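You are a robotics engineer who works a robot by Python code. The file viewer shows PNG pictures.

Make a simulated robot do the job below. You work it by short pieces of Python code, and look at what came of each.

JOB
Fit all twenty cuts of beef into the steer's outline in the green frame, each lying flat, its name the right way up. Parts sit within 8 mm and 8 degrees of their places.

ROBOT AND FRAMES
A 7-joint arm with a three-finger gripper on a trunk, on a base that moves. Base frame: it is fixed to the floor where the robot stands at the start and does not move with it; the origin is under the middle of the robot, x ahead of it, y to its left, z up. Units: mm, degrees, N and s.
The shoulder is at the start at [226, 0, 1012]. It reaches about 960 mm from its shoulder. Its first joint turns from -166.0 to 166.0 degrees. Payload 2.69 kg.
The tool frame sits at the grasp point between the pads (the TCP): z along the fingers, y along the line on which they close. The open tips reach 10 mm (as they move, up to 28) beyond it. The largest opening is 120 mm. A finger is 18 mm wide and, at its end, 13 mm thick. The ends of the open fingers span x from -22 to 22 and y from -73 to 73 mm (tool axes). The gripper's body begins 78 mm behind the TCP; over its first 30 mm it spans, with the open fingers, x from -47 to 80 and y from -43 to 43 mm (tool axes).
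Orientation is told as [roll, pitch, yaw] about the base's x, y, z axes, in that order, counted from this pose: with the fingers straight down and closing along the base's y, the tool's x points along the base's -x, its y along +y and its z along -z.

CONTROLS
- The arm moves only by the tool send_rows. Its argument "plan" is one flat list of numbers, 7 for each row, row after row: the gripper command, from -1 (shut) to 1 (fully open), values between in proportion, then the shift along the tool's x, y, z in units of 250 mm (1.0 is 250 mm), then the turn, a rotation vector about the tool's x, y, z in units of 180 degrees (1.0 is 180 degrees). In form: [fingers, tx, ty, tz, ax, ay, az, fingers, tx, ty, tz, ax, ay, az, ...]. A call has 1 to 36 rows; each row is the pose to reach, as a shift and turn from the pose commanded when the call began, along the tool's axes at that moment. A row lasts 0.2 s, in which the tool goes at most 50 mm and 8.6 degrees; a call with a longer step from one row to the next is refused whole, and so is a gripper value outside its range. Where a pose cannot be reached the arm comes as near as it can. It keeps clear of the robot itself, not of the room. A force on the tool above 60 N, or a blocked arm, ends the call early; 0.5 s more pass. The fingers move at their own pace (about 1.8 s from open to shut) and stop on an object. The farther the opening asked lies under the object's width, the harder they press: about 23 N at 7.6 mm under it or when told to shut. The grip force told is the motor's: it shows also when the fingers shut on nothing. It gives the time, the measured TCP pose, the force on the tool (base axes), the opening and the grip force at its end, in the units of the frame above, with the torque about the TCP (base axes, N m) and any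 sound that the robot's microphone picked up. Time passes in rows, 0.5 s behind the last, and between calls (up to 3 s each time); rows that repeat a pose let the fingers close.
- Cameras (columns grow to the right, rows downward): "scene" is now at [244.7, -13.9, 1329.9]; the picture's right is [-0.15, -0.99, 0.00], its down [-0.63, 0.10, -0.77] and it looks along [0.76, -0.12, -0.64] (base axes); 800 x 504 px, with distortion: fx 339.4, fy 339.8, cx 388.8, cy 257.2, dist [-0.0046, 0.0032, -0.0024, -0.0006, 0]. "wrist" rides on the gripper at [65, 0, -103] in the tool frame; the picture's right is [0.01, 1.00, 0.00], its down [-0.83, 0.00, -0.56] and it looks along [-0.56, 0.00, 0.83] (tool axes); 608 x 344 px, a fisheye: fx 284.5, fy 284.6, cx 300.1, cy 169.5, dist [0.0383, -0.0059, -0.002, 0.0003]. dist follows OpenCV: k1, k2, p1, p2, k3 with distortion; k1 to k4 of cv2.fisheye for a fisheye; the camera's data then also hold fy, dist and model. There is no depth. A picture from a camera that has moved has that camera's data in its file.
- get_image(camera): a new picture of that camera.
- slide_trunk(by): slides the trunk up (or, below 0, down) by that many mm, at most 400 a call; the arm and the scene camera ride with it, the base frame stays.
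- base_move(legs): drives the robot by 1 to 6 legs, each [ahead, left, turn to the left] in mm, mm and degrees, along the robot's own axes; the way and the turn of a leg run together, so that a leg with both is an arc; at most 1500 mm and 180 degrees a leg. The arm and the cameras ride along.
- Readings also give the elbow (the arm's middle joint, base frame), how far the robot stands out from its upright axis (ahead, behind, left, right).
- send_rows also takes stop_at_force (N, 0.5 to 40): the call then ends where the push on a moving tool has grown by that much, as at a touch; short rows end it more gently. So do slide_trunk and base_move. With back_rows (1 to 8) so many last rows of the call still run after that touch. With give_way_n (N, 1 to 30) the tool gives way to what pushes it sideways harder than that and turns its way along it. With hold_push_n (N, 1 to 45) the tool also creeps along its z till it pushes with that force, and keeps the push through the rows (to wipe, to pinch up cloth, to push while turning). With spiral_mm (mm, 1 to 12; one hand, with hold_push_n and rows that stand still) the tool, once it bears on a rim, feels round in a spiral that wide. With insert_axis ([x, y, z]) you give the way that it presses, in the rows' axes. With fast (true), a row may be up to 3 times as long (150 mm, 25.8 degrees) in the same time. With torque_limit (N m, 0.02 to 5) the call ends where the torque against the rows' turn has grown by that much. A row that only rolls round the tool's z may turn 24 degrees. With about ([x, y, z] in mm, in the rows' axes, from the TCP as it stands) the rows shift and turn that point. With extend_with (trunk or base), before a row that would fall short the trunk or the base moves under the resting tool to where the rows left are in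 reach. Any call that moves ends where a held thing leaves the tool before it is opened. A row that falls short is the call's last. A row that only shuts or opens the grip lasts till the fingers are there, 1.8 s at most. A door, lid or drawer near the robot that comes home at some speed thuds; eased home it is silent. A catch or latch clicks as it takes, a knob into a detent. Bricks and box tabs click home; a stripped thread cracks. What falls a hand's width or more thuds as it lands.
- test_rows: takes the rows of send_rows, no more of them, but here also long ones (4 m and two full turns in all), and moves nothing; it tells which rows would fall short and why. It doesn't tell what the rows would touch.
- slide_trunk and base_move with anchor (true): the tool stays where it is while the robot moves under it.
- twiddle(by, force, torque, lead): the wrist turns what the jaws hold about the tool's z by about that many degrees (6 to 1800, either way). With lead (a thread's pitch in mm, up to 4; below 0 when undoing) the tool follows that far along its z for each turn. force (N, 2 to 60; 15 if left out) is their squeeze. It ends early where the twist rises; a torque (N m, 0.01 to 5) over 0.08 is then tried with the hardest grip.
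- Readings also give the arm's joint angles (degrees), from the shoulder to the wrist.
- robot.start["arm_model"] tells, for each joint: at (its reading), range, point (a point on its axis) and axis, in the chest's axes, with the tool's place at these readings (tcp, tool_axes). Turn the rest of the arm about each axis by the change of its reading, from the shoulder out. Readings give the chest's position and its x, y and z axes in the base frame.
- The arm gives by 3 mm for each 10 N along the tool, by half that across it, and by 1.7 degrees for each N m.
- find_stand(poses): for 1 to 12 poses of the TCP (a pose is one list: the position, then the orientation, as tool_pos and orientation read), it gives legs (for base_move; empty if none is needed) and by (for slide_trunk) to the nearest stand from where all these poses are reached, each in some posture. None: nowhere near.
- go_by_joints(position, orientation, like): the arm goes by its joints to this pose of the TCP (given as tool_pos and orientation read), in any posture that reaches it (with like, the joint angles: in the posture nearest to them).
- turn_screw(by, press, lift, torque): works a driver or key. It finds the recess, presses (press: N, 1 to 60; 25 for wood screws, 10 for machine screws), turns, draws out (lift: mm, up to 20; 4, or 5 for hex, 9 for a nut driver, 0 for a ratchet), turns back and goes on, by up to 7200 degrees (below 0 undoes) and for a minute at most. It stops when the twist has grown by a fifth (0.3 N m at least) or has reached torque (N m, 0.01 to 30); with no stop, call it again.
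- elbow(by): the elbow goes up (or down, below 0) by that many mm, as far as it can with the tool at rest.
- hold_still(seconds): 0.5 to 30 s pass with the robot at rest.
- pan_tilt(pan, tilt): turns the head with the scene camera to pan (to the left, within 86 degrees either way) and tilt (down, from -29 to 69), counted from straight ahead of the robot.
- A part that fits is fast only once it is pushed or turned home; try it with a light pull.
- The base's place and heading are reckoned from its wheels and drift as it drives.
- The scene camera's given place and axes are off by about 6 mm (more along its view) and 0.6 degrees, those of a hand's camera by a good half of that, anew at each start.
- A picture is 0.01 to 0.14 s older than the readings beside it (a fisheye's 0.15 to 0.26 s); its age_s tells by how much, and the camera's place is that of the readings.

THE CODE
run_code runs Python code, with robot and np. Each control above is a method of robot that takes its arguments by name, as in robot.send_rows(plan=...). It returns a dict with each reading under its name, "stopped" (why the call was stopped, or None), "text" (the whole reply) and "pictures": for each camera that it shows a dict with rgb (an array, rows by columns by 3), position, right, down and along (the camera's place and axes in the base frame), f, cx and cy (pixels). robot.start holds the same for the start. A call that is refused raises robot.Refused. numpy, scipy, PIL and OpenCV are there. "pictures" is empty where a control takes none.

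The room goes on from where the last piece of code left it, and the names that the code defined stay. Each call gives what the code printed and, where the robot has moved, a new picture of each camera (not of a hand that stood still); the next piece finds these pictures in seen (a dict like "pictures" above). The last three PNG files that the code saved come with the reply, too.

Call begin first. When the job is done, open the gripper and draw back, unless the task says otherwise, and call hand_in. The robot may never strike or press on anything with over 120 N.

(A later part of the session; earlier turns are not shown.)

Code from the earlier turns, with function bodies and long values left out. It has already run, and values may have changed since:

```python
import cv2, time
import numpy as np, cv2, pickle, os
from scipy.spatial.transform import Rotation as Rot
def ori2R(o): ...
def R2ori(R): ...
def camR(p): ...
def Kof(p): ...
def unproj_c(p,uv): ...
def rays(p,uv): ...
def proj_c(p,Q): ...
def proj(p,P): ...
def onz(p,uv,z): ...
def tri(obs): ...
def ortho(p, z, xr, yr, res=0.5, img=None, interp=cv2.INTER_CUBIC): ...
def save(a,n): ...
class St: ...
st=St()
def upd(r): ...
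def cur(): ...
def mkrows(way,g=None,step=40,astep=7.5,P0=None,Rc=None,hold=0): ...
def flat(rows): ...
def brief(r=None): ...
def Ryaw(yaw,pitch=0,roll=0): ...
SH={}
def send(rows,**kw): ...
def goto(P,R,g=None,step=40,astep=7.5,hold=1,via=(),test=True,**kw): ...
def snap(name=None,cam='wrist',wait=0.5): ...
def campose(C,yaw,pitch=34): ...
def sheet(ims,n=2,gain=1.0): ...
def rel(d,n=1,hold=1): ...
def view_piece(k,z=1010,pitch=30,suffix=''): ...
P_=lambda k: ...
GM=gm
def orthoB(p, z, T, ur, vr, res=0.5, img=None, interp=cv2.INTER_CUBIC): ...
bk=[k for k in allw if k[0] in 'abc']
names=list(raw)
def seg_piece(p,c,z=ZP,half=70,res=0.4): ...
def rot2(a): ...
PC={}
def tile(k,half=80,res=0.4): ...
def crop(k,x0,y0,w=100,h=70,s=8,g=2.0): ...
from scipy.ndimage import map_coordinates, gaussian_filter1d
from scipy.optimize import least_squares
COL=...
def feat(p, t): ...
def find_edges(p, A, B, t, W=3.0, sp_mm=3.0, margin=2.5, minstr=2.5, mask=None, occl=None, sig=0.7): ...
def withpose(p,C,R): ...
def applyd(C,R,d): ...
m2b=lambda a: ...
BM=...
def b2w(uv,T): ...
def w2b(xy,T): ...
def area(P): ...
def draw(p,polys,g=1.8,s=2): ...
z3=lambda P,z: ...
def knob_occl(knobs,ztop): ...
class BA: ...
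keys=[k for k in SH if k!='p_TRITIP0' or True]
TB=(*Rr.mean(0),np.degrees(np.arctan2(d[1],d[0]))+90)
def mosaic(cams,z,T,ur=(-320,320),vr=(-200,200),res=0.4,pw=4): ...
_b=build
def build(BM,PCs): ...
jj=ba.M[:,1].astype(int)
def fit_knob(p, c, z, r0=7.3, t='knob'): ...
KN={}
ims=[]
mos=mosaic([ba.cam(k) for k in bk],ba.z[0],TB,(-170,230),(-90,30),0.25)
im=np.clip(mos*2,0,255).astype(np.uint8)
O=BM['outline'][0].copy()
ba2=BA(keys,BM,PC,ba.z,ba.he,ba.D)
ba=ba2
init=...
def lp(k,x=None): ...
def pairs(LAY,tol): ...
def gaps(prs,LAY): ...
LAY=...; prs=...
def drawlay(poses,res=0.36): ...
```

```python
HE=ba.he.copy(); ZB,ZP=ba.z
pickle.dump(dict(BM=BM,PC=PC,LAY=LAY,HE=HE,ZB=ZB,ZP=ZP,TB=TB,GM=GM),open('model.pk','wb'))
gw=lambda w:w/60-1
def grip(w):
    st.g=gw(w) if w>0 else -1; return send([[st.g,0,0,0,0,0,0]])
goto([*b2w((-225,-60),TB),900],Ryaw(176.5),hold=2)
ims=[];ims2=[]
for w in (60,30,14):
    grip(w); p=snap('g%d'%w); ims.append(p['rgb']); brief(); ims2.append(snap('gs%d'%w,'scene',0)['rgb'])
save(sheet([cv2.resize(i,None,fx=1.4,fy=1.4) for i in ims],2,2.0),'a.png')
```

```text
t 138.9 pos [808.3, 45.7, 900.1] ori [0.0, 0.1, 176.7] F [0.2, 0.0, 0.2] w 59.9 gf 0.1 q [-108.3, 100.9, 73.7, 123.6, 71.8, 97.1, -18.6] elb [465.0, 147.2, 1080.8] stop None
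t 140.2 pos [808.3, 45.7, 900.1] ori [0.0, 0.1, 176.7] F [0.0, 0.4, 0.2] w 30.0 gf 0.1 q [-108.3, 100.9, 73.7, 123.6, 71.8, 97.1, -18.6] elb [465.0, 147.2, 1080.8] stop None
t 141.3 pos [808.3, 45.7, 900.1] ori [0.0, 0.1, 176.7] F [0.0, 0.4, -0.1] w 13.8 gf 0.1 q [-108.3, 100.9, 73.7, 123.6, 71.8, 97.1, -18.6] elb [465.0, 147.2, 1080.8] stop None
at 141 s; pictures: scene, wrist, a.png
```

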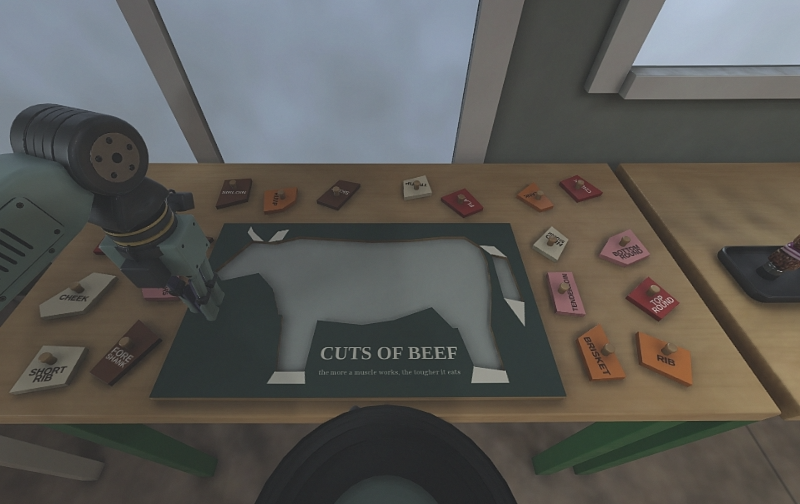

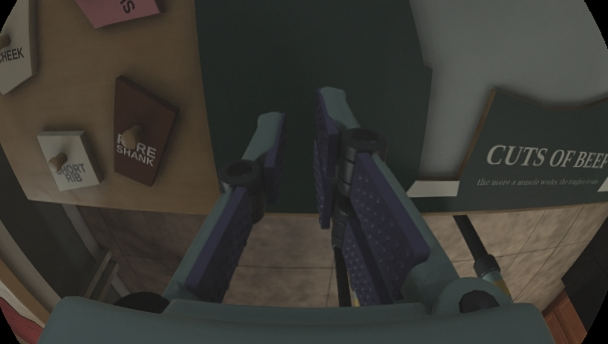

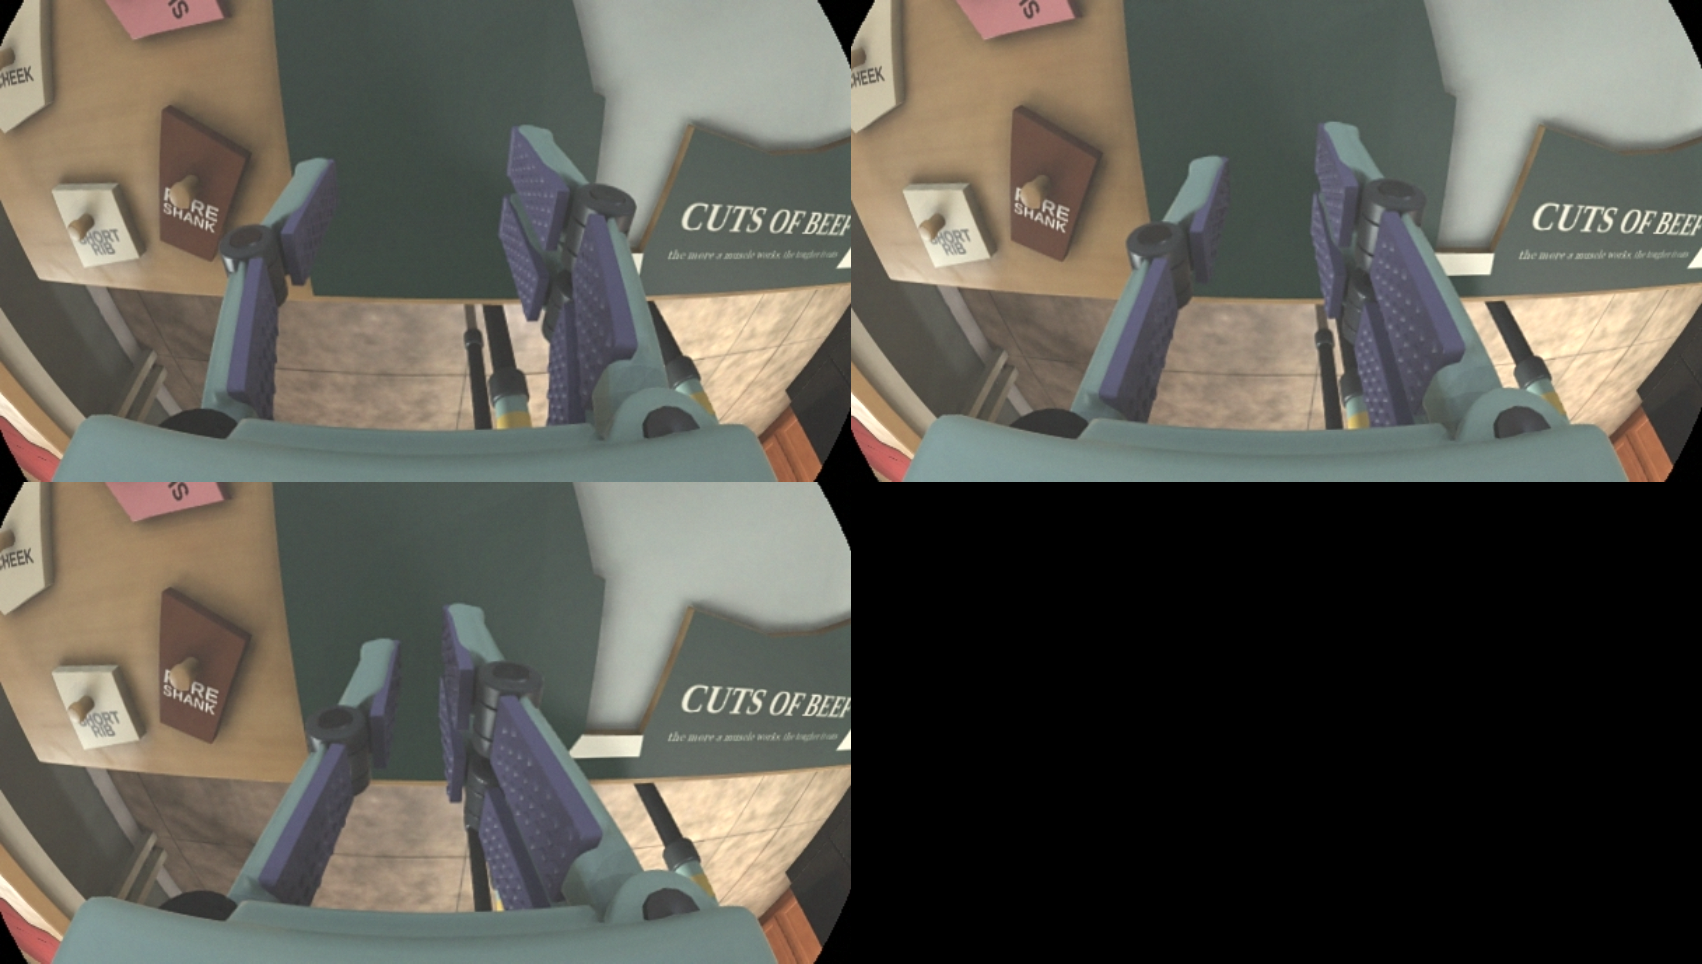

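```python
def mkmask(polys):
    m=np.full((344,608),255,np.uint8)
    body=[(34,344),(58,294),(112,296),(130,288),(165,288),(425,296),(440,282),(465,272),(495,276),(512,298),(545,300),(564,344)]
    for q in polys+[body]: cv2.fillPoly(m,[np.array(q)],0)
    yy,xx=np.mgrid[:344,:608]; m[np.hypot(xx-300,yy-169.5)>303]=0
    return cv2.erode(m,np.ones((5,5),np.uint8))
M14=mkmask([[(256,114),(287,109),(316,108),(316,86),(345,86),(360,125),(380,129),(388,148),(385,160),(432,232),(464,285),(440,305),(336,305),(330,232),(268,216),(262,226),(232,280),(225,305),(158,305),(172,278),(221,185),(217,168),(238,156)]])
M30=mkmask([[(240,114),(270,109),(270,140),(258,204),(245,212),(215,305),(152,305),(168,260),(200,185),(196,165),(222,155)],[(331,86),(360,86),(380,125),(402,129),(411,148),(408,160),(440,235),(468,285),(440,305),(352,305),(345,232),(335,228),(328,160)]])
save(sheet([SH['g14']['rgb']*(0.7+1.5*(M14[...,None]>0)),SH['g30']['rgb']*(0.7+1.5*(M30[...,None]>0))],2),'a.png')
def down(d,F=3,step=1.5,**kw):
    P,R=cur(); v=R.T@np.array([0,0,-1.]); n=int(np.ceil(d/step))
    return upd(robot.send_rows(plan=flat([[st.g,*(v*d*(i+1)/n/250),0,0,0] for i in range(n)]),stop_at_force=F,**kw))
def mv(d,yaw=0,n=None,hold=0,**kw):
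    P,R=cur(); v=R.T@np.array(d,float); rv=R.T@np.array([0,0,yaw/180.]); n=n or max(1,int(np.ceil(max(np.linalg.norm(d)/30,abs(yaw)/7))))
    rows=[[st.g,*(v*(i+1)/n/250),*(rv*(i+1)/n)] for i in range(n)]
    return send(rows+[rows[-1]]*hold,**kw)
goto([*b2w((-225,-60),TB),853],Ryaw(176.5),hold=2); brief()
r=down(16); print(r['text']); r=upd(robot.hold_still(seconds=1)); brief(); snap('touch1')
mv([0,0,30]); brief()
```

```text
t 142.4 pos [813.8, 45.6, 852.8] ori [0.1, 0.0, 176.1] F [0.5, 0.2, 0.1] w 13.8 gf 0.1 q [-107.9, 97.9, 79.8, 125.6, 77.6, 93.6, -18.9] elb [466.5, 151.7, 1056.0] stop None
t: 144.8
tool_pos: [813.7, 46.4, 842.8]
orientation: [0.1, 0.0, 176.1]
ft_force: [0.0, -1.2, 0.6]
wrist_torque: [-0.01, 0.0, -0.01]
width: 13.8
gripper_force: 0.1
joint angles: [-107.9, 97.3, 81.1, 125.9, 78.8, 92.9, -19.0]
elbow: [468.9, 153.5, 1051.6]
joints allow a turn about the tool's z of: [190.0, -150.0]
trunk travel left (down, up): [-579.0, 34.0]
robot x, y, heading: [296.8, -187.9, -4.1]
stands out: [588.0, 306.0, 416.0, 306.0]
chest position: [422.4, -194.8, 1003.8]
chest axes: [[0.9977, -0.0674, 0.0], [0.0674, 0.9977, 0.0], [0.0, 0.0, 1.0]]
head pan, tilt: [0.1, 50.0]
stopped in row 9: the force on the tool changed by as much as was asked; the commanded pose now lies on the row's line, as far along as the tool got
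t 145.8 pos [813.7, 46.4, 842.8] ori [0.1, 0.0, 176.1] F [-0.4, 0.4, -1.2] w 13.8 gf 0.1 q [-107.9, 97.2, 81.1, 125.9, 78.8, 92.9, -19.0] elb [468.9, 153.5, 1051.6] stop None
t 146.9 pos [812.3, 47.4, 871.1] ori [0.1, 0.1, 176.3] F [0.5, 0.2, 0.0] w 13.8 gf 0.2 q [-108.2, 99.2, 77.4, 124.8, 75.2, 94.8, -18.4] elb [466.8, 151.7, 1066.9] stop None
at 147 s; pictures: scene, wrist, a.png
```

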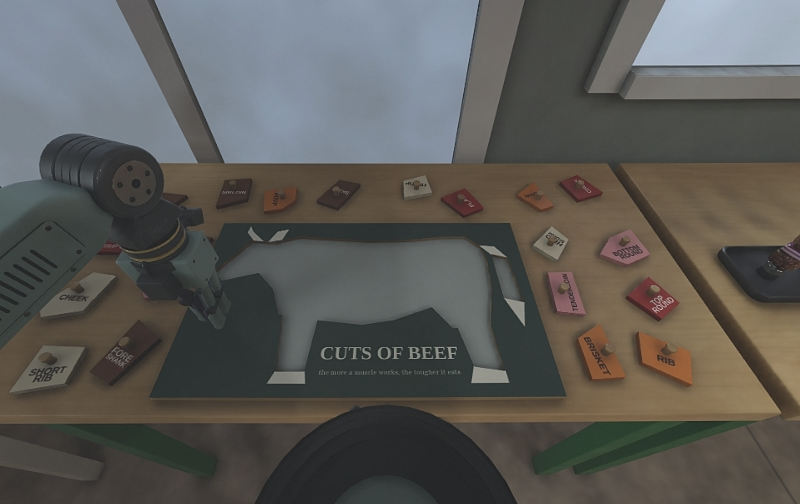

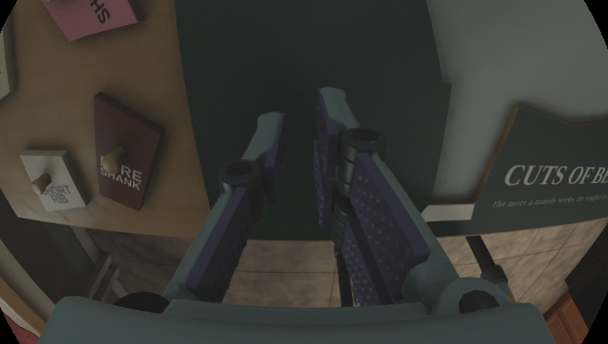

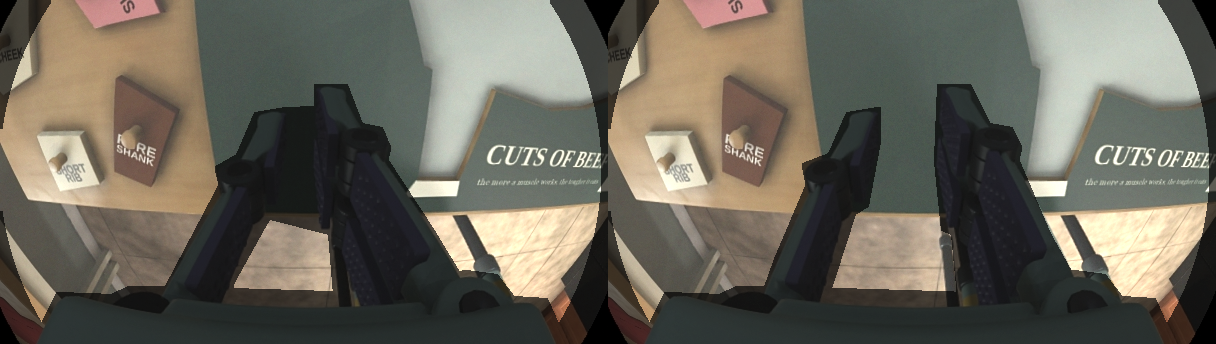

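```python
goto([*b2w((-104,-20),TB),860],Ryaw(176.5),hold=2)
mv([0,0,-15]); r=down(18); print(r['stopped']); brief(); snap('touch2'); mv([0,0,30]); brief()
src5 = r'''
def poly_edgels(P,types,step,margin=2.0):
    X=[];N=[];T=[];I=[]
    for i in range(len(P)):
        t=types[i]
        if t is None: continue
        a,b=P[i],P[(i+1)%len(P)]; L=np.linalg.norm(b-a)
        if L<10: continue
        e=(b-a)/L; n=int((L-2*margin)/step)+1
        for s in np.linspace(margin,L-margin,n): X.append(a+e*s);N.append([e[1],-e[0]]);T.append(t);I.append(i)
    return dict(X=np.array(X),N=np.array(N),T=np.array(T),I=np.array(I))
def cat(*a): return {k:np.concatenate([x[k] for x in a]) for k in a[0]}
def sub(a,m): return {k:v[m] for k,v in a.items()}
def text_edgels(o,u0,v1,res,mask,spacing=1.3):
    g=cv2.GaussianBlur(o[...,1].astype(np.float32),(0,0),0.35/res)
    gx=cv2.Sobel(g,cv2.CV_32F,1,0)/8;gy=cv2.Sobel(g,cv2.CV_32F,0,1)/8; m=np.hypot(gx,gy)
    thr=0.55*np.percentile(m[mask],97); r,c=np.nonzero(mask&(m>thr)); nx,ny=gx[r,c]/m[r,c],gy[r,c]/m[r,c]
    a=map_coordinates(m,[r-ny,c-nx],order=1);b=m[r,c];d=map_coordinates(m,[r+ny,c+nx],order=1); k=(b>a)&(b>=d)
    off=0.5*(a-d)/np.minimum(a-2*b+d,-1e-6)
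    X=np.c_[u0+(c+nx*off)*res,v1-(r+ny*off)*res][k]; N=-np.c_[nx,-ny][k]; b=b[k]
    keep=[]
    for i in np.argsort(-b):
        if not keep or (np.linalg.norm(X[keep]-X[i],axis=1)>spacing).all(): keep.append(i)
    return dict(X=X[keep],N=N[keep],T=np.array(['white']*len(keep)),I=np.full(len(keep),-1))
def search(p,X,N,T,W,mask,minstr=2.5,sig=0.7,tl=None):
    # X,N 3D in the frame of p's pose. gives index, measured pixel, image normal, strength
    Q=(X-p['position'])@camR(p); ok=Q[:,2]>20
    uv=proj(p,X); E=np.c_[-N[:,1],N[:,0],np.zeros(len(N))]; tg=proj(p,X+E*0.5)-uv; sc=np.linalg.norm(tg,axis=1)*2; tg/=np.maximum(sc/2,1e-9)[:,None]
    nn=np.c_[tg[:,1],-tg[:,0]]; so=(nn*(proj(p,X+N*0.5)-uv)).sum(1)*2; nn*=np.sign(so)[:,None]; so=np.abs(so)
    H,Wd=mask.shape; ok&=so>0.45
    for d in (-W-1,0,W+1):
        q=np.round(uv+nn*d).astype(int); ok&=(q[:,0]>=2)&(q[:,0]<Wd-2)&(q[:,1]>=2)&(q[:,1]<H-2); ok[ok]&=mask[q[ok,1],q[ok,0]]>0
    idx=np.nonzero(ok)[0]; uv,nn,tg,sc,T,so=uv[ok],nn[ok],tg[ok],sc[ok],T[ok],so[ok]; tl=tl[ok]
    if len(idx)==0: return idx,uv,nn,np.zeros(0),so
    ds=np.arange(-W-3,W+3.01,0.25); ts=np.array([-1,-.5,0,.5,1])
    G=uv[:,None,None]+nn[:,None,None]*ds[None,:,None,None]+(tg*np.minimum(sc*tl,2.5)[:,None])[:,None,None]*ts[None,None,:,None]
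    pr=np.zeros(G.shape[:2])
    for t in set(T): m=T==t; pr[m]=map_coordinates(feat(p,t),[G[m][...,1],G[m][...,0]],order=1,mode='nearest').mean(2)
    g=-gaussian_filter1d(pr,sig/0.25,axis=1,order=1)/0.25
    loc=np.zeros_like(g,bool); loc[:,1:-1]=(g[:,1:-1]>g[:,:-2])&(g[:,1:-1]>=g[:,2:])
    s_=np.where(loc&(np.abs(ds)<=W),g*np.exp(-0.5*(ds/(W*0.8))**2),-1)
    i=np.clip(s_.argmax(1),1,len(ds)-2); r=np.arange(len(i)); a,b,c=g[r,i-1],g[r,i],g[r,i+1]
    off=ds[i]+0.25*0.5*(a-c)/np.minimum(a-2*b+c,-1e-6); k=(s_[r,i]>0)&(b>minstr)
    search.nvis=len(idx)
    return idx[k],(uv+nn*off[:,None])[k],nn[k],b[k],so[k]
def Rz(a): return Rot.from_euler('z',a,degrees=True).as_matrix()
def calcam(p):
    C,R=applyd(p['position'],camR(p),HE); return withpose(p,C,R)
def toB(p,T):
    M=Rz(T[2]-90).T; return withpose(p,M@(p['position']-[T[0],T[1],0]),M@camR(p))
def maskof(p):
    w=p['width']; return GM if w>100 else (M14 if w<17 else (M30 if abs(w-30)<2 else MW(w)))
def MW(w):
    s=int(round((w-30)*1.12)); m=M30.copy()
    L=M30.copy(); L[:,300:]=255; Rr=M30.copy(); Rr[:,:300]=255; 
    m=np.minimum(np.roll(np.where(np.arange(608)<120,255,L),-s,1),np.roll(np.where(np.arange(608)>480,255,Rr),s,1)).astype(np.uint8)
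    yy,xx=np.mgrid[:344,:608]; m[np.hypot(xx-300,yy-169.5)>300]=0; m[270:]=0
    return cv2.erode(m,np.ones((3,3),np.uint8))
'''
open('lib5.py','w').write(src5); exec(src5)
# edgel models
V_,zg_,E_,idx_=build(BM,{})
parts=[]
for k,(P,t) in BM.items():
    ty=[None]*len(P)
    for a,b,tt,nm in E_:
        if nm==k: ty[a-idx_[k][0]]=tt
    if k=='outline': ty[-1]=None
    e=poly_edgels(P,ty,6 if k=='rect' else (3 if t=='green' else 2)); e['G']=np.array([k]*len(e['X'])); parts.append(e)
mos=mosaic([ba.cam(k) for k in bk],ZB,TB,(-70,160),(-125,-90),0.25)
e=text_edgels(mos,-70,-90,0.25,np.pad(np.ones((mos.shape[0]-30,mos.shape[1]-60),bool),((15,15),(20,40))),2.2); e['G']=np.array(['text']*len(e['X'])); parts.append(e)
BE=cat(*parts); print(len(BE['X']),len(e['X']))
PE={};TX={};ims=[]
for k in names:
    p=ba.cam('p_'+k); o=orthoB(p,ZP,(*PC[k]['pos'],PC[k]['ang']+90),(-60,60),(-60,20),0.25); TX[k]=o
    m=np.zeros(o.shape[:2],np.uint8); P=PC[k]['poly']; cv2.fillPoly(m,[np.round(np.c_[(P[:,0]+60)*4,(20-P[:,1])*4]).astype(np.int32)],1); m=cv2.erode(m,np.ones((13,13),np.uint8)); m[:int(29.5*4)]=0
    kc=w2b(onz(p,proj(p,[*PC[k]['pos'],830]),ZP)[0,:2],(*PC[k]['pos'],PC[k]['ang']+90)); cv2.circle(m,(int((kc[0]+60)*4),int((20-kc[1])*4)),39,0,-1)
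    PE[k]=cat(poly_edgels(P,[COL[k]]*len(P),2.0),text_edgels(o,-60,20,0.25,m>0,1.5))
    im=np.clip(o*1.6,0,255).astype(np.uint8)
    for x in PE[k]['X']: cv2.circle(im,(int((x[0]+60)*4+.5),int((20-x[1])*4+.5)),1,(0,255,255),-1)
    ims.append(im[:,40:440])
save(sheet(ims,4),'a.png')
```

```text
stopped in row 10: the force on the tool changed by as much as was asked; the commanded pose now lies on the row's line, as far along as the tool got
t 151.3 pos [844.9, -77.1, 834.2] ori [0.0, 0.0, 176.9] F [0.1, -0.8, 0.4] w 13.8 gf 0.1 q [-92.6, 101.3, 82.6, 132.7, 76.7, 87.7, -41.2] elb [565.3, 152.5, 1079.6] stop stopped in row 10: the force on the tool changed by as much as was asked; the commanded pose now lies on the row's line, as far along as the tool got
t 152.5 pos [845.0, -77.8, 865.0] ori [0.0, 0.0, 176.9] F [1.1, 0.5, 1.0] w 13.8 gf 0.0 q [-93.0, 103.2, 78.3, 131.6, 72.4, 89.8, -40.6] elb [564.6, 146.8, 1089.3] stop None
1501 351
at 152 s; pictures: scene, wrist, a.png
```

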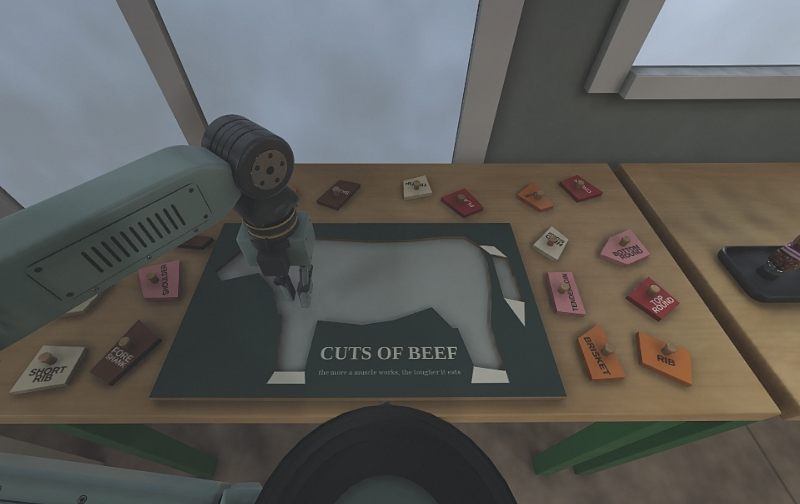

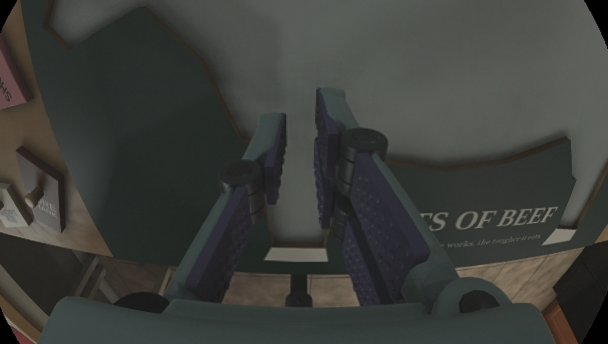

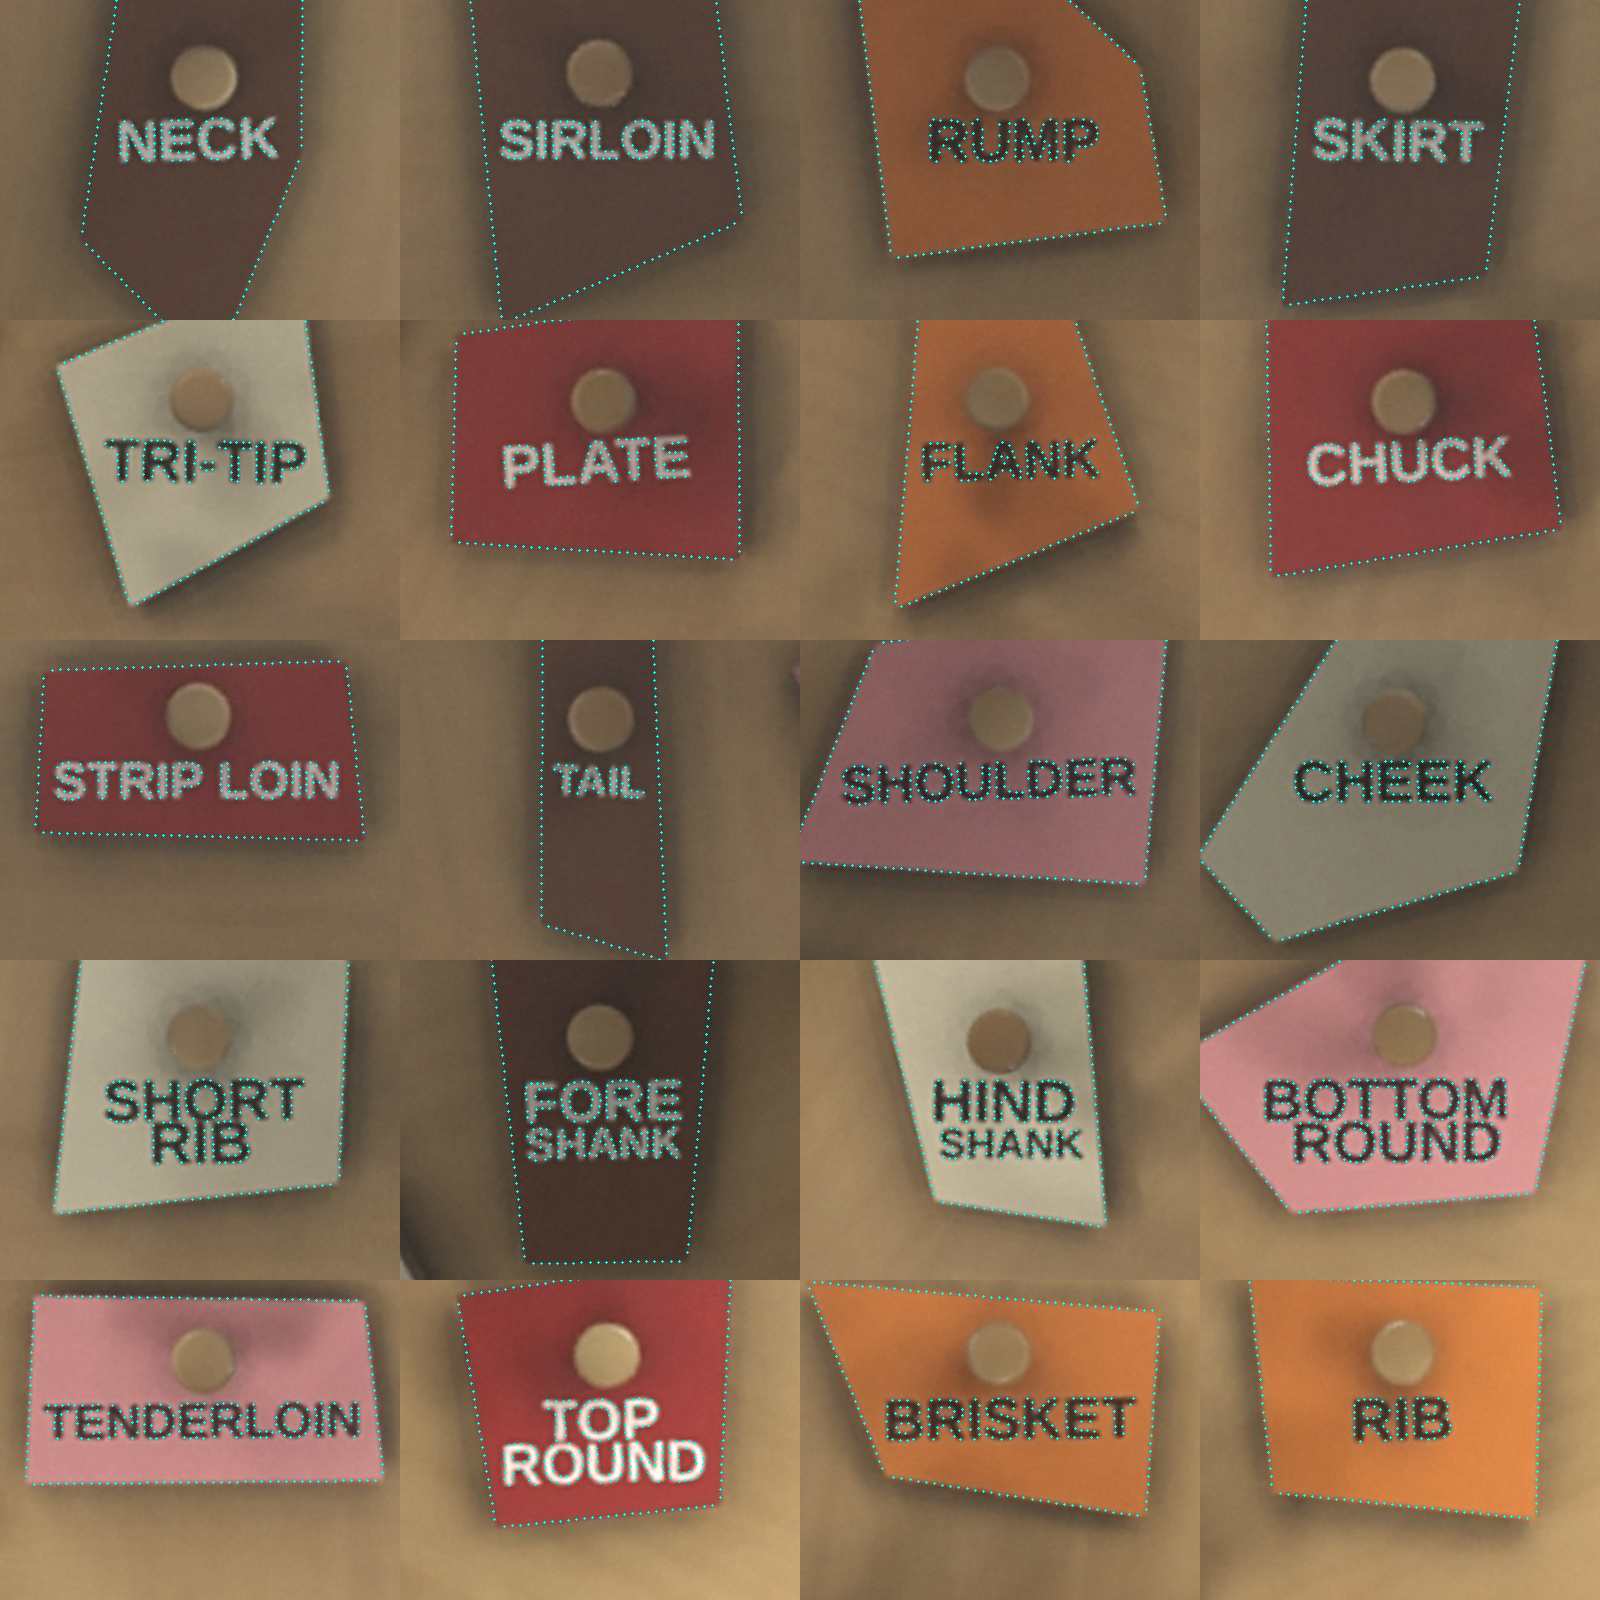

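```python
src6 = r'''
PL={}      # placed pieces: name -> (u,v,ang) on the board
ZQ=817.3
def objof(k,x,z,sig):
    return dict(k=k,R=Rz(x[2]),t=np.array([x[0],x[1],z],float),sig=np.array(sig,float))
def oX(o,P,z=0): return np.c_[P,np.full(len(P),z)]@o['R'].T+o['t']
CIR=np.stack([np.cos(np.arange(12)*np.pi/6),np.sin(np.arange(12)*np.pi/6)],1)
def dens(P,n=6): return np.vstack([a+(b-a)*np.arange(n)[:,None]/n for a,b in zip(P,np.roll(P,-1,0))])
def blot(m,p,X,d=2):
    if (((X-p['position'])@camR(p))[:,2]<5).any(): return
    h=cv2.convexHull(np.round(proj(p,X)).astype(np.int32)); cv2.fillConvexPoly(m,h,0); cv2.polylines(m,[h],True,0,2*d+1)
def blot_knob(m,p,o): blot(m,p,np.vstack([oX(o,CIR*6.3,0),oX(o,CIR*7.5,12),oX(o,CIR*7.5,20)]),1)
def blot_piece(m,p,o,d=3): P=dens(PC[o['k']]['poly']); blot(m,p,np.vstack([oX(o,P,0),oX(o,P,-10)]),d); blot_knob(m,p,o)
def pdist(X,P):
    # signed distance to a convex CCW polygon (max of edge distances)
    e=np.roll(P,-1,0)-P; n=np.c_[e[:,1],-e[:,0]]/np.linalg.norm(e,axis=1)[:,None]
    return np.einsum('ijk,jk->ij',X[:,None]-P[None],n).max(1)
def edg(p,o,mode='all'):
    # 3D edgels of a piece as seen from p; facing sides use the lower rim
    e=PE[o['k']]; X=oX(o,e['X']); N=np.c_[e['N'],np.zeros(len(X))]@o['R'].T; T=e['T'].copy().astype('<U8'); txt=e['I']<0
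    v=p['position']-X; face=(N*v).sum(1)/np.linalg.norm(v,axis=1); wall=10*face/np.linalg.norm(v,axis=1)*284
    keep=txt|(wall<0.3); w=np.where(txt,1.0,1.0)
    fac=(~txt)&(wall>2.5)&(mode=='all')
    T[fac]='white' if COL[o['k']] in('cream',) else 'knob'; keep|=fac; w[fac]=0.5
    if mode=='text': keep=txt
    if mode=='packed' and COL[o['k']]=='brown': keep=txt
    if mode=='packed': w[~txt]=0.5
    return dict(X=X[keep],N=N[keep],T=T[keep],w=w[keep],tl=np.where(txt,0.35,1.0)[keep],txt=txt[keep])
def bedg(p,skip=()):
    keep=np.ones(len(BE['X']),bool)
    for k,x in PL.items(): keep&=~(pdist(BE['X'],lp(k,np.array(x)))<4.5)
    e=sub(BE,keep); tx=e['G']=='text'
    return dict(X=z3(e['X'],ZB),N=z3(e['N'],0),T=e['T'].astype('<U8'),w=np.where(tx,0.6,1.0),tl=np.where(tx,0.35,1.3),txt=tx)
def gfit(p,objs,camsig,mask,board=True,Ws=(3,2,1.5),mode='all',fs=0.35):
    C,Rc=p['position'].copy(),camR(p); n=len(objs); acc=np.zeros(6*(n+1)); sig=np.concatenate([camsig]+[o['sig'] for o in objs]).astype(float); pw=1/np.maximum(sig,1e-4)**2
    objs=[dict(o) for o in objs]; D=np.pi/180
    for W in Ws:
        q=withpose(p,C,Rc); M=[]
        for j in ([-1] if board else [])+list(range(n)):
            e=bedg(q) if j<0 else edg(q,objs[j],objs[j].get('mode',mode))
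            if W>2.1: e=sub(e,~e['txt']) if (j<0 or (~e['txt']).sum()>30) and not (j>=0 and objs[j].get('mode',mode)=='packed') else e
            search.nvis=0
            i,m,nn,b,so=search(q,e['X'],e['N'],e['T'],W if j<0 or objs[j].get('mode',mode)!='packed' else min(W,2),mask,tl=e['tl'])
            X=e['X'][i]
            if j>=0: X=(X-objs[j]['t'])@objs[j]['R']; objs[j]['nvis']=search.nvis
            M.append((j,X,m,nn,e['w'][i]*np.minimum(b/8,1)*np.minimum(so/1.0,1),e['txt'][i]))
        for it in range(5):
            q=withpose(p,C,Rc); H=np.diag(pw); g=pw*acc; stat={}
            for j,X,m,nn,w,tx in M:
                if len(X)==0:
                    if j>=0: objs[j]['n']=0; objs[j]['res']=9; objs[j]['pts']=m;objs[j]['r']=np.zeros(0)
                    else: bs=(0,9,m,np.zeros(0))
                    continue
                if j>=0: X=X@objs[j]['R'].T+objs[j]['t']
                uv=proj(q,X); r=((uv-m)*nn).sum(1); JX=np.stack([((proj(q,X+0.01*a)-uv)*nn).sum(1)/0.01 for a in np.eye(3)],1)
                J=np.zeros((len(r),len(acc))); J[:,:3]=-JX; J[:,3:6]=-np.cross(X-C,JX)*D
                if j>=0: J[:,6+6*j:9+6*j]=JX; J[:,9+6*j:12+6*j]=np.cross(X-objs[j]['t'],JX)*D
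                f_=max(fs,W*0.3) if it<3 else max(fs,W*0.2); ww=w**2/(1+(r/f_)**2)/0.45**2
                H=H+(J.T*ww)@J; g=g+J.T@(ww*r)
                if j>=0: objs[j]['n']=int((np.abs(r)<0.5).sum()); objs[j]['res']=float(np.median(np.abs(r))); objs[j]['pts']=m; objs[j]['r']=r
                else: bs=(int((np.abs(r)<0.5).sum()),float(np.median(np.abs(r))),m,r)
            dx=-np.linalg.solve(H,g); acc+=dx
            C=C+dx[:3]; Rc=Rot.from_rotvec(dx[3:6]*D).as_matrix()@Rc
            for j,o in enumerate(objs): o['t']=o['t']+dx[6+6*j:9+6*j]; o['R']=Rot.from_rotvec(dx[9+6*j:12+6*j]*D).as_matrix()@o['R']
    q=withpose(p,C,Rc); sd=np.sqrt(np.diag(np.linalg.inv(H))); q['sd']=sd[:6]; q['d']=acc[:6]
    if board: q['n'],q['res'],q['pts'],q['r']=bs
    for j,o in enumerate(objs): o['sd']=sd[6+6*j:12+6*j]; o['d']=acc[6+6*j:12+6*j]
    return q,objs
def coarse(p,e,ctr,mask,rng,arng,step=0.5,astep=1.0,sig=1.0,cap=8):
    # brute force: shift and turn (about ctr, round z) of edgels; gives best (dx,dy,da), score
    G={}
    for t in set(e['T']):
        f=cv2.GaussianBlur(feat(p,t),(0,0),sig); G[t]=(cv2.Sobel(f,cv2.CV_32F,1,0)/8*(mask>0),cv2.Sobel(f,cv2.CV_32F,0,1)/8*(mask>0))
    ts=sorted(G); GX=np.array([G[t][0] for t in ts]);GY=np.array([G[t][1] for t in ts]); ti=np.array([ts.index(t) for t in e['T']])
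    g=np.arange(-rng,rng+1e-6,step); DX,DY=[a.ravel() for a in np.meshgrid(g,g)]; best=(-1e9,); H,Wd=mask.shape
    for a in np.arange(-arng,arng+1e-6,astep):
        R=Rz(a); X=(e['X']-ctr)@R.T+ctr; N=e['N']@R.T; ok=((X-p['position'])@camR(p))[:,2]>20
        uv=proj(p,X); ok&=(uv[:,0]>-20)&(uv[:,0]<Wd+20)&(uv[:,1]>-20)&(uv[:,1]<H+20)
        if not ok.any(): continue
        X,N,uv,tt=X[ok],N[ok],uv[ok],ti[ok]
        Jx=proj(p,X+[.5,0,0])-proj(p,X-[.5,0,0]);Jy=proj(p,X+[0,.5,0])-proj(p,X-[0,.5,0])
        tg=Jx*(-N[:,1:2])+Jy*N[:,:1]; nn=np.c_[tg[:,1],-tg[:,0]]; nn/=np.linalg.norm(nn,axis=1)[:,None]; nn*=np.sign((nn*(Jx*N[:,:1]+Jy*N[:,1:2])).sum(1))[:,None]
        U=np.round(uv[None,:,0]+DX[:,None]*Jx[None,:,0]+DY[:,None]*Jy[None,:,0]).astype(int);V=np.round(uv[None,:,1]+DX[:,None]*Jx[None,:,1]+DY[:,None]*Jy[None,:,1]).astype(int)
        ins=(U>=0)&(U<Wd)&(V>=0)&(V<H); U=np.clip(U,0,Wd-1);V=np.clip(V,0,H-1)
        s=(np.clip(-(GX[tt[None],V,U]*nn[None,:,0]+GY[tt[None],V,U]*nn[None,:,1]),-cap/2,cap)*ins).sum(1); i=s.argmax()
        if s[i]>best[0]: best=(s[i],DX[i],DY[i],a,s[i]/max(1,(ins[i]&(mask[V[i],U[i]]>0)).sum())/cap)
    return np.array(best[1:4]),best[4]
def yawof(R): return np.degrees(np.arctan2(R[1,0]-R[0,1],R[0,0]+R[1,1]))
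def wrap(a): return (a+180)%360-180
st.T=TB; st.dz=0.0; st.held=None
def heldobj(q):
    h=st.held; Rc=camR(q); return dict(k=h['k'],R=Rc@h['R'],t=q['position']+Rc@h['t'],sig=np.array([1,1,1,1,1,1.]))
def locate(p,wide=0,psig=(0.25,0.25,0.25),upd_T=True,upd_P=False,verbose=True,xy=1.2):
    q=toB(calcam(p),st.T); q['position']=q['position']+[0,0,st.dz]; q0=q
    def mk(q):
        m=maskof(p).copy(); objs=[objof(k,x,ZQ,[psig[0],psig[1],0.01,0.01,0.01,psig[2]]) for k,x in PL.items() if np.hypot(x[0]-q['position'][0],x[1]-q['position'][1])<260]
        for o in objs: o['mode']='packed'; blot_knob(m,q,o)
        if st.held: blot_piece(m,q,heldobj(q))
        return m,objs
    m,objs=mk(q)
    if wide:
        e=bedg(q); e=sub(e,~e['txt']|(np.arange(len(e['txt']))%3==0))
        if objs: e=cat(e,*[(lambda a:sub(a,np.arange(len(a['X']))%2==0))(edg(q,o,'packed')) for o in objs])
        d,s=coarse(q,e,q['position'],m,wide,wide/8,step=1.0,astep=0.4,sig=1.5)
        R=Rz(-d[2]); q=withpose(q,q['position']-R@[d[0],d[1],0],R@camR(q)); m,objs=mk(q)
        if verbose: print('coarse',d,round(s,2))
    q,objs=gfit(q,objs,[xy,xy,0.8,0.08,0.08,0.4 if wide else 0.12],m)
    if verbose: print('loc n',q['n'],'res %.2f'%q['res'],'d',q['d'].round(2),'sd',q['sd'][[0,1,2,5]].round(2),'pieces',[(o['k'][:6],o['n'],o['d'][[0,1,5]].round(1).tolist()) for o in objs if o['n']>40 and np.abs(o['d'][[0,1,5]]).max()>0.25])
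    q['objs']=objs; q['mask']=m
    if upd_T:
        c=calcam(p); a=yawof(camR(c)@camR(q).T); xy_=c['position'][:2]-rot2(a)@q['position'][:2]
        if wide: st.T=(xy_[0],xy_[1],a+90); st.dz=0.0
        else:
            a0=st.T[2]-90; a=a0+0.3*wrap(a-a0); cb=0.5*(q['position'][:2]+q0['position'][:2]); xy_=c['position'][:2]-rot2(a)@cb; st.T=(xy_[0],xy_[1],a+90)
    if upd_P:
        for o in objs:
            if o['n']>60 and o['sd'][[0,1]].max()<0.2: PL[o['k']]=np.array([o['t'][0],o['t'][1],yawof(o['R'])])
    return q
def show(q,objs=(),s=2,g=None,board=True,extra=()):
    g=g or 150/np.percentile(q['rgb'],90)
    polys=[(z3(v[0],ZB),(0,255,255)) for k,v in BM.items() if k in('outline','tail','rect')] if board else []
    im=draw(q,polys+[(oX(o,PC[o['k']]['poly']),(0,255,0)) for o in objs]+list(extra),g=g,s=s)
    for o in list(objs)+([q] if board and 'pts' in q else []):
        if 'pts' in o:
            for m,r in zip(o['pts'],o['r']): cv2.circle(im,(int((m[0]+.5)*s),int((m[1]+.5)*s)),1,(255,255,0) if abs(r)<0.5 else (255,0,0),-1)
    return im
'''
open('lib6.py','w').write(src6); exec(src6)
for k in ('touch1','touch2'):
    q=locate(SH[k],upd_T=False); print(q['position'],toB(calcam(SH[k]),TB)['position'])
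t0=time.time()
q0=locate(snap(),upd_T=False,verbose=False); print(time.time()-t0)
prev=q0
def tst(d,yaw=0,**kw):
    global prev
    mv(Rz(st.T[2]-90)@np.array(d,float),yaw,**kw); q=locate(snap(),upd_T=False,verbose=False)
    tp=lambda q:q['position']+camR(q)@TCPC
    print(d,yaw,'got',(tp(q)-tp(prev)).round(2),'yaw %.2f'%yawof(camR(q)@camR(prev).T),'fk err',q['d'][:3].round(1)); prev=q
p=SH['touch2']; c=calcam(p); Rt=ori2R(p['ori']); RTC=np.mean([ori2R(SH[k]['ori']).T@camR(calcam(SH[k])) for k in keys],0); u_,s_,v_=np.linalg.svd(RTC); RTC=u_@v_
CTC=np.mean([ori2R(SH[k]['ori']).T@(calcam(SH[k])['position']-SH[k]['tool_pos']) for k in keys],0); TCPC=-RTC.T@CTC; print(CTC,TCPC)
for d in ([0,0,0],[1,0,0],[1,0,0],[-1,0,0],[-1,0,0],[-.5,0,0],[0,1,0],[0,1,0],[0,-1,0],[0,-1,0],[0,.5,0],[0,0,-5],[0,0,-5],[0,0,5],[0,0,5],[5,0,0],[-5,0,0],[0,5,0],[0,-5,0],[0,0,-12],[0,0,12]): tst(d)
tst([0,0,0],1);tst([0,0,0],-1);tst([0,0,0],.3)
save(show(prev),'a.png')
```

```text
loc n 350 res 0.09 d [-0.11 -1.33  0.64  0.01  0.02 -0.02] sd [0.13 0.21 0.09 0.03] pieces []
[-223.62227818    3.88473653  945.26983401] [-223.50978515    5.21372441  944.63380201]
loc n 379 res 0.10 d [-0.08 -0.42 -0.05  0.02 -0.07 -0.13] sd [0.19 0.18 0.16 0.03] pieces []
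[-102.50394239   43.47554489  938.27880145] [-102.4252177    43.89357429  938.33005591]
1.6374013423919678
[  62.63640007    0.91967901 -102.7062457 ] [ -0.42443035  -5.6408594  120.16962133]
[0, 0, 0] 0 got [ 0.02 -0.02 -0.09] yaw -0.02 fk err [0.2 0.9 1.5]
[1, 0, 0] 0 got [ 0.95 -0.05  0.02] yaw 0.02 fk err [ 0.7 -1.3 -0.1]
[1, 0, 0] 0 got [ 1.05 -0.05  0.07] yaw -0.01 fk err [-0.  -1.6 -0.1]
[-1, 0, 0] 0 got [-0.    0.01 -0.01] yaw 0.00 fk err [-0.  -1.6 -0.2]
[-1, 0, 0] 0 got [-1.47  0.11 -0.04] yaw -0.00 fk err [-0.3 -0.8 -0. ]
[-0.5, 0, 0] 0 got [-0.64  0.54  0.17] yaw -0.00 fk err [-0.3 -0.7 -0.3]
[0, 1, 0] 0 got [ 0.01  1.05 -0.08] yaw -0.02 fk err [ 0.6 -1.1  0.3]
[0, 1, 0] 0 got [0.04 0.97 1.06] yaw -0.00 fk err [ 0.7  0.7 -1.7]
[0, -1, 0] 0 got [-0.08 -0.97 -0.  ] yaw 0.02 fk err [ 0.4 -0.7 -0.9]
[0, -1, 0] 0 got [-0.06 -0.9  -1.09] yaw 0.01 fk err [ 0.3  0.  -0.6]
[0, 0.5, 0] 0 got [-0.01 -0.01  0.03] yaw -0.00 fk err [ 0.3  0.  -0.6]
[0, 0, -5] 0 got [-0.15 -0.05 -4.35] yaw -0.00 fk err [ 0.5  0.2 -0.6]
[0, 0, -5] 0 got [ 0.13 -0.06 -4.93] yaw -0.03 fk err [-0.5 -0.7 -0.3]
[0, 0, 5] 0 got [-0.06  0.09  3.95] yaw 0.02 fk err [ 0.  -0.2  0.8]
[0, 0, 5] 0 got [-0.04  0.98  5.05] yaw 0.01 fk err [ 0.8 -0.7 -0.4]
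[5, 0, 0] 0 got [5.21 0.97 0.89] yaw -0.01 fk err [ 1.5 -0.1  0.3]
[-5, 0, 0] 0 got [-4.09 -0.03 -0.01] yaw 0.02 fk err [-1.4  1.  -0.3]
[0, 5, 0] 0 got [0.04 3.99 0.03] yaw 0.00 fk err [ 0.2  0.4 -0.3]
[0, -5, 0] 0 got [-0.03 -4.    0.01] yaw 0.00 fk err [ 0.5 -0.   0.8]
[0, 0, -12] 0 got [ 7.90e-01 -1.00e-02 -1.21e+01] yaw -0.04 fk err [-0.2  0.2 -0.1]
[0, 0, 12] 0 got [-1.46  0.06 11.12] yaw 0.03 fk err [0.1 0.2 0.7]
[0, 0, 0] 1 got [-0.11 -0.55 -0.16] yaw 0.81 fk err [0.3 0.6 0.2]
[0, 0, 0] -1 got [0.01 0.05 0.02] yaw -0.99 fk err [ 0.1  0.2 -0.8]
[0, 0, 0] 0.3 got [-0.01 -0.02  0.  ] yaw 0.00 fk err [ 0.1  0.2 -0.8]
at 176 s; pictures: scene, wrist, a.png
```

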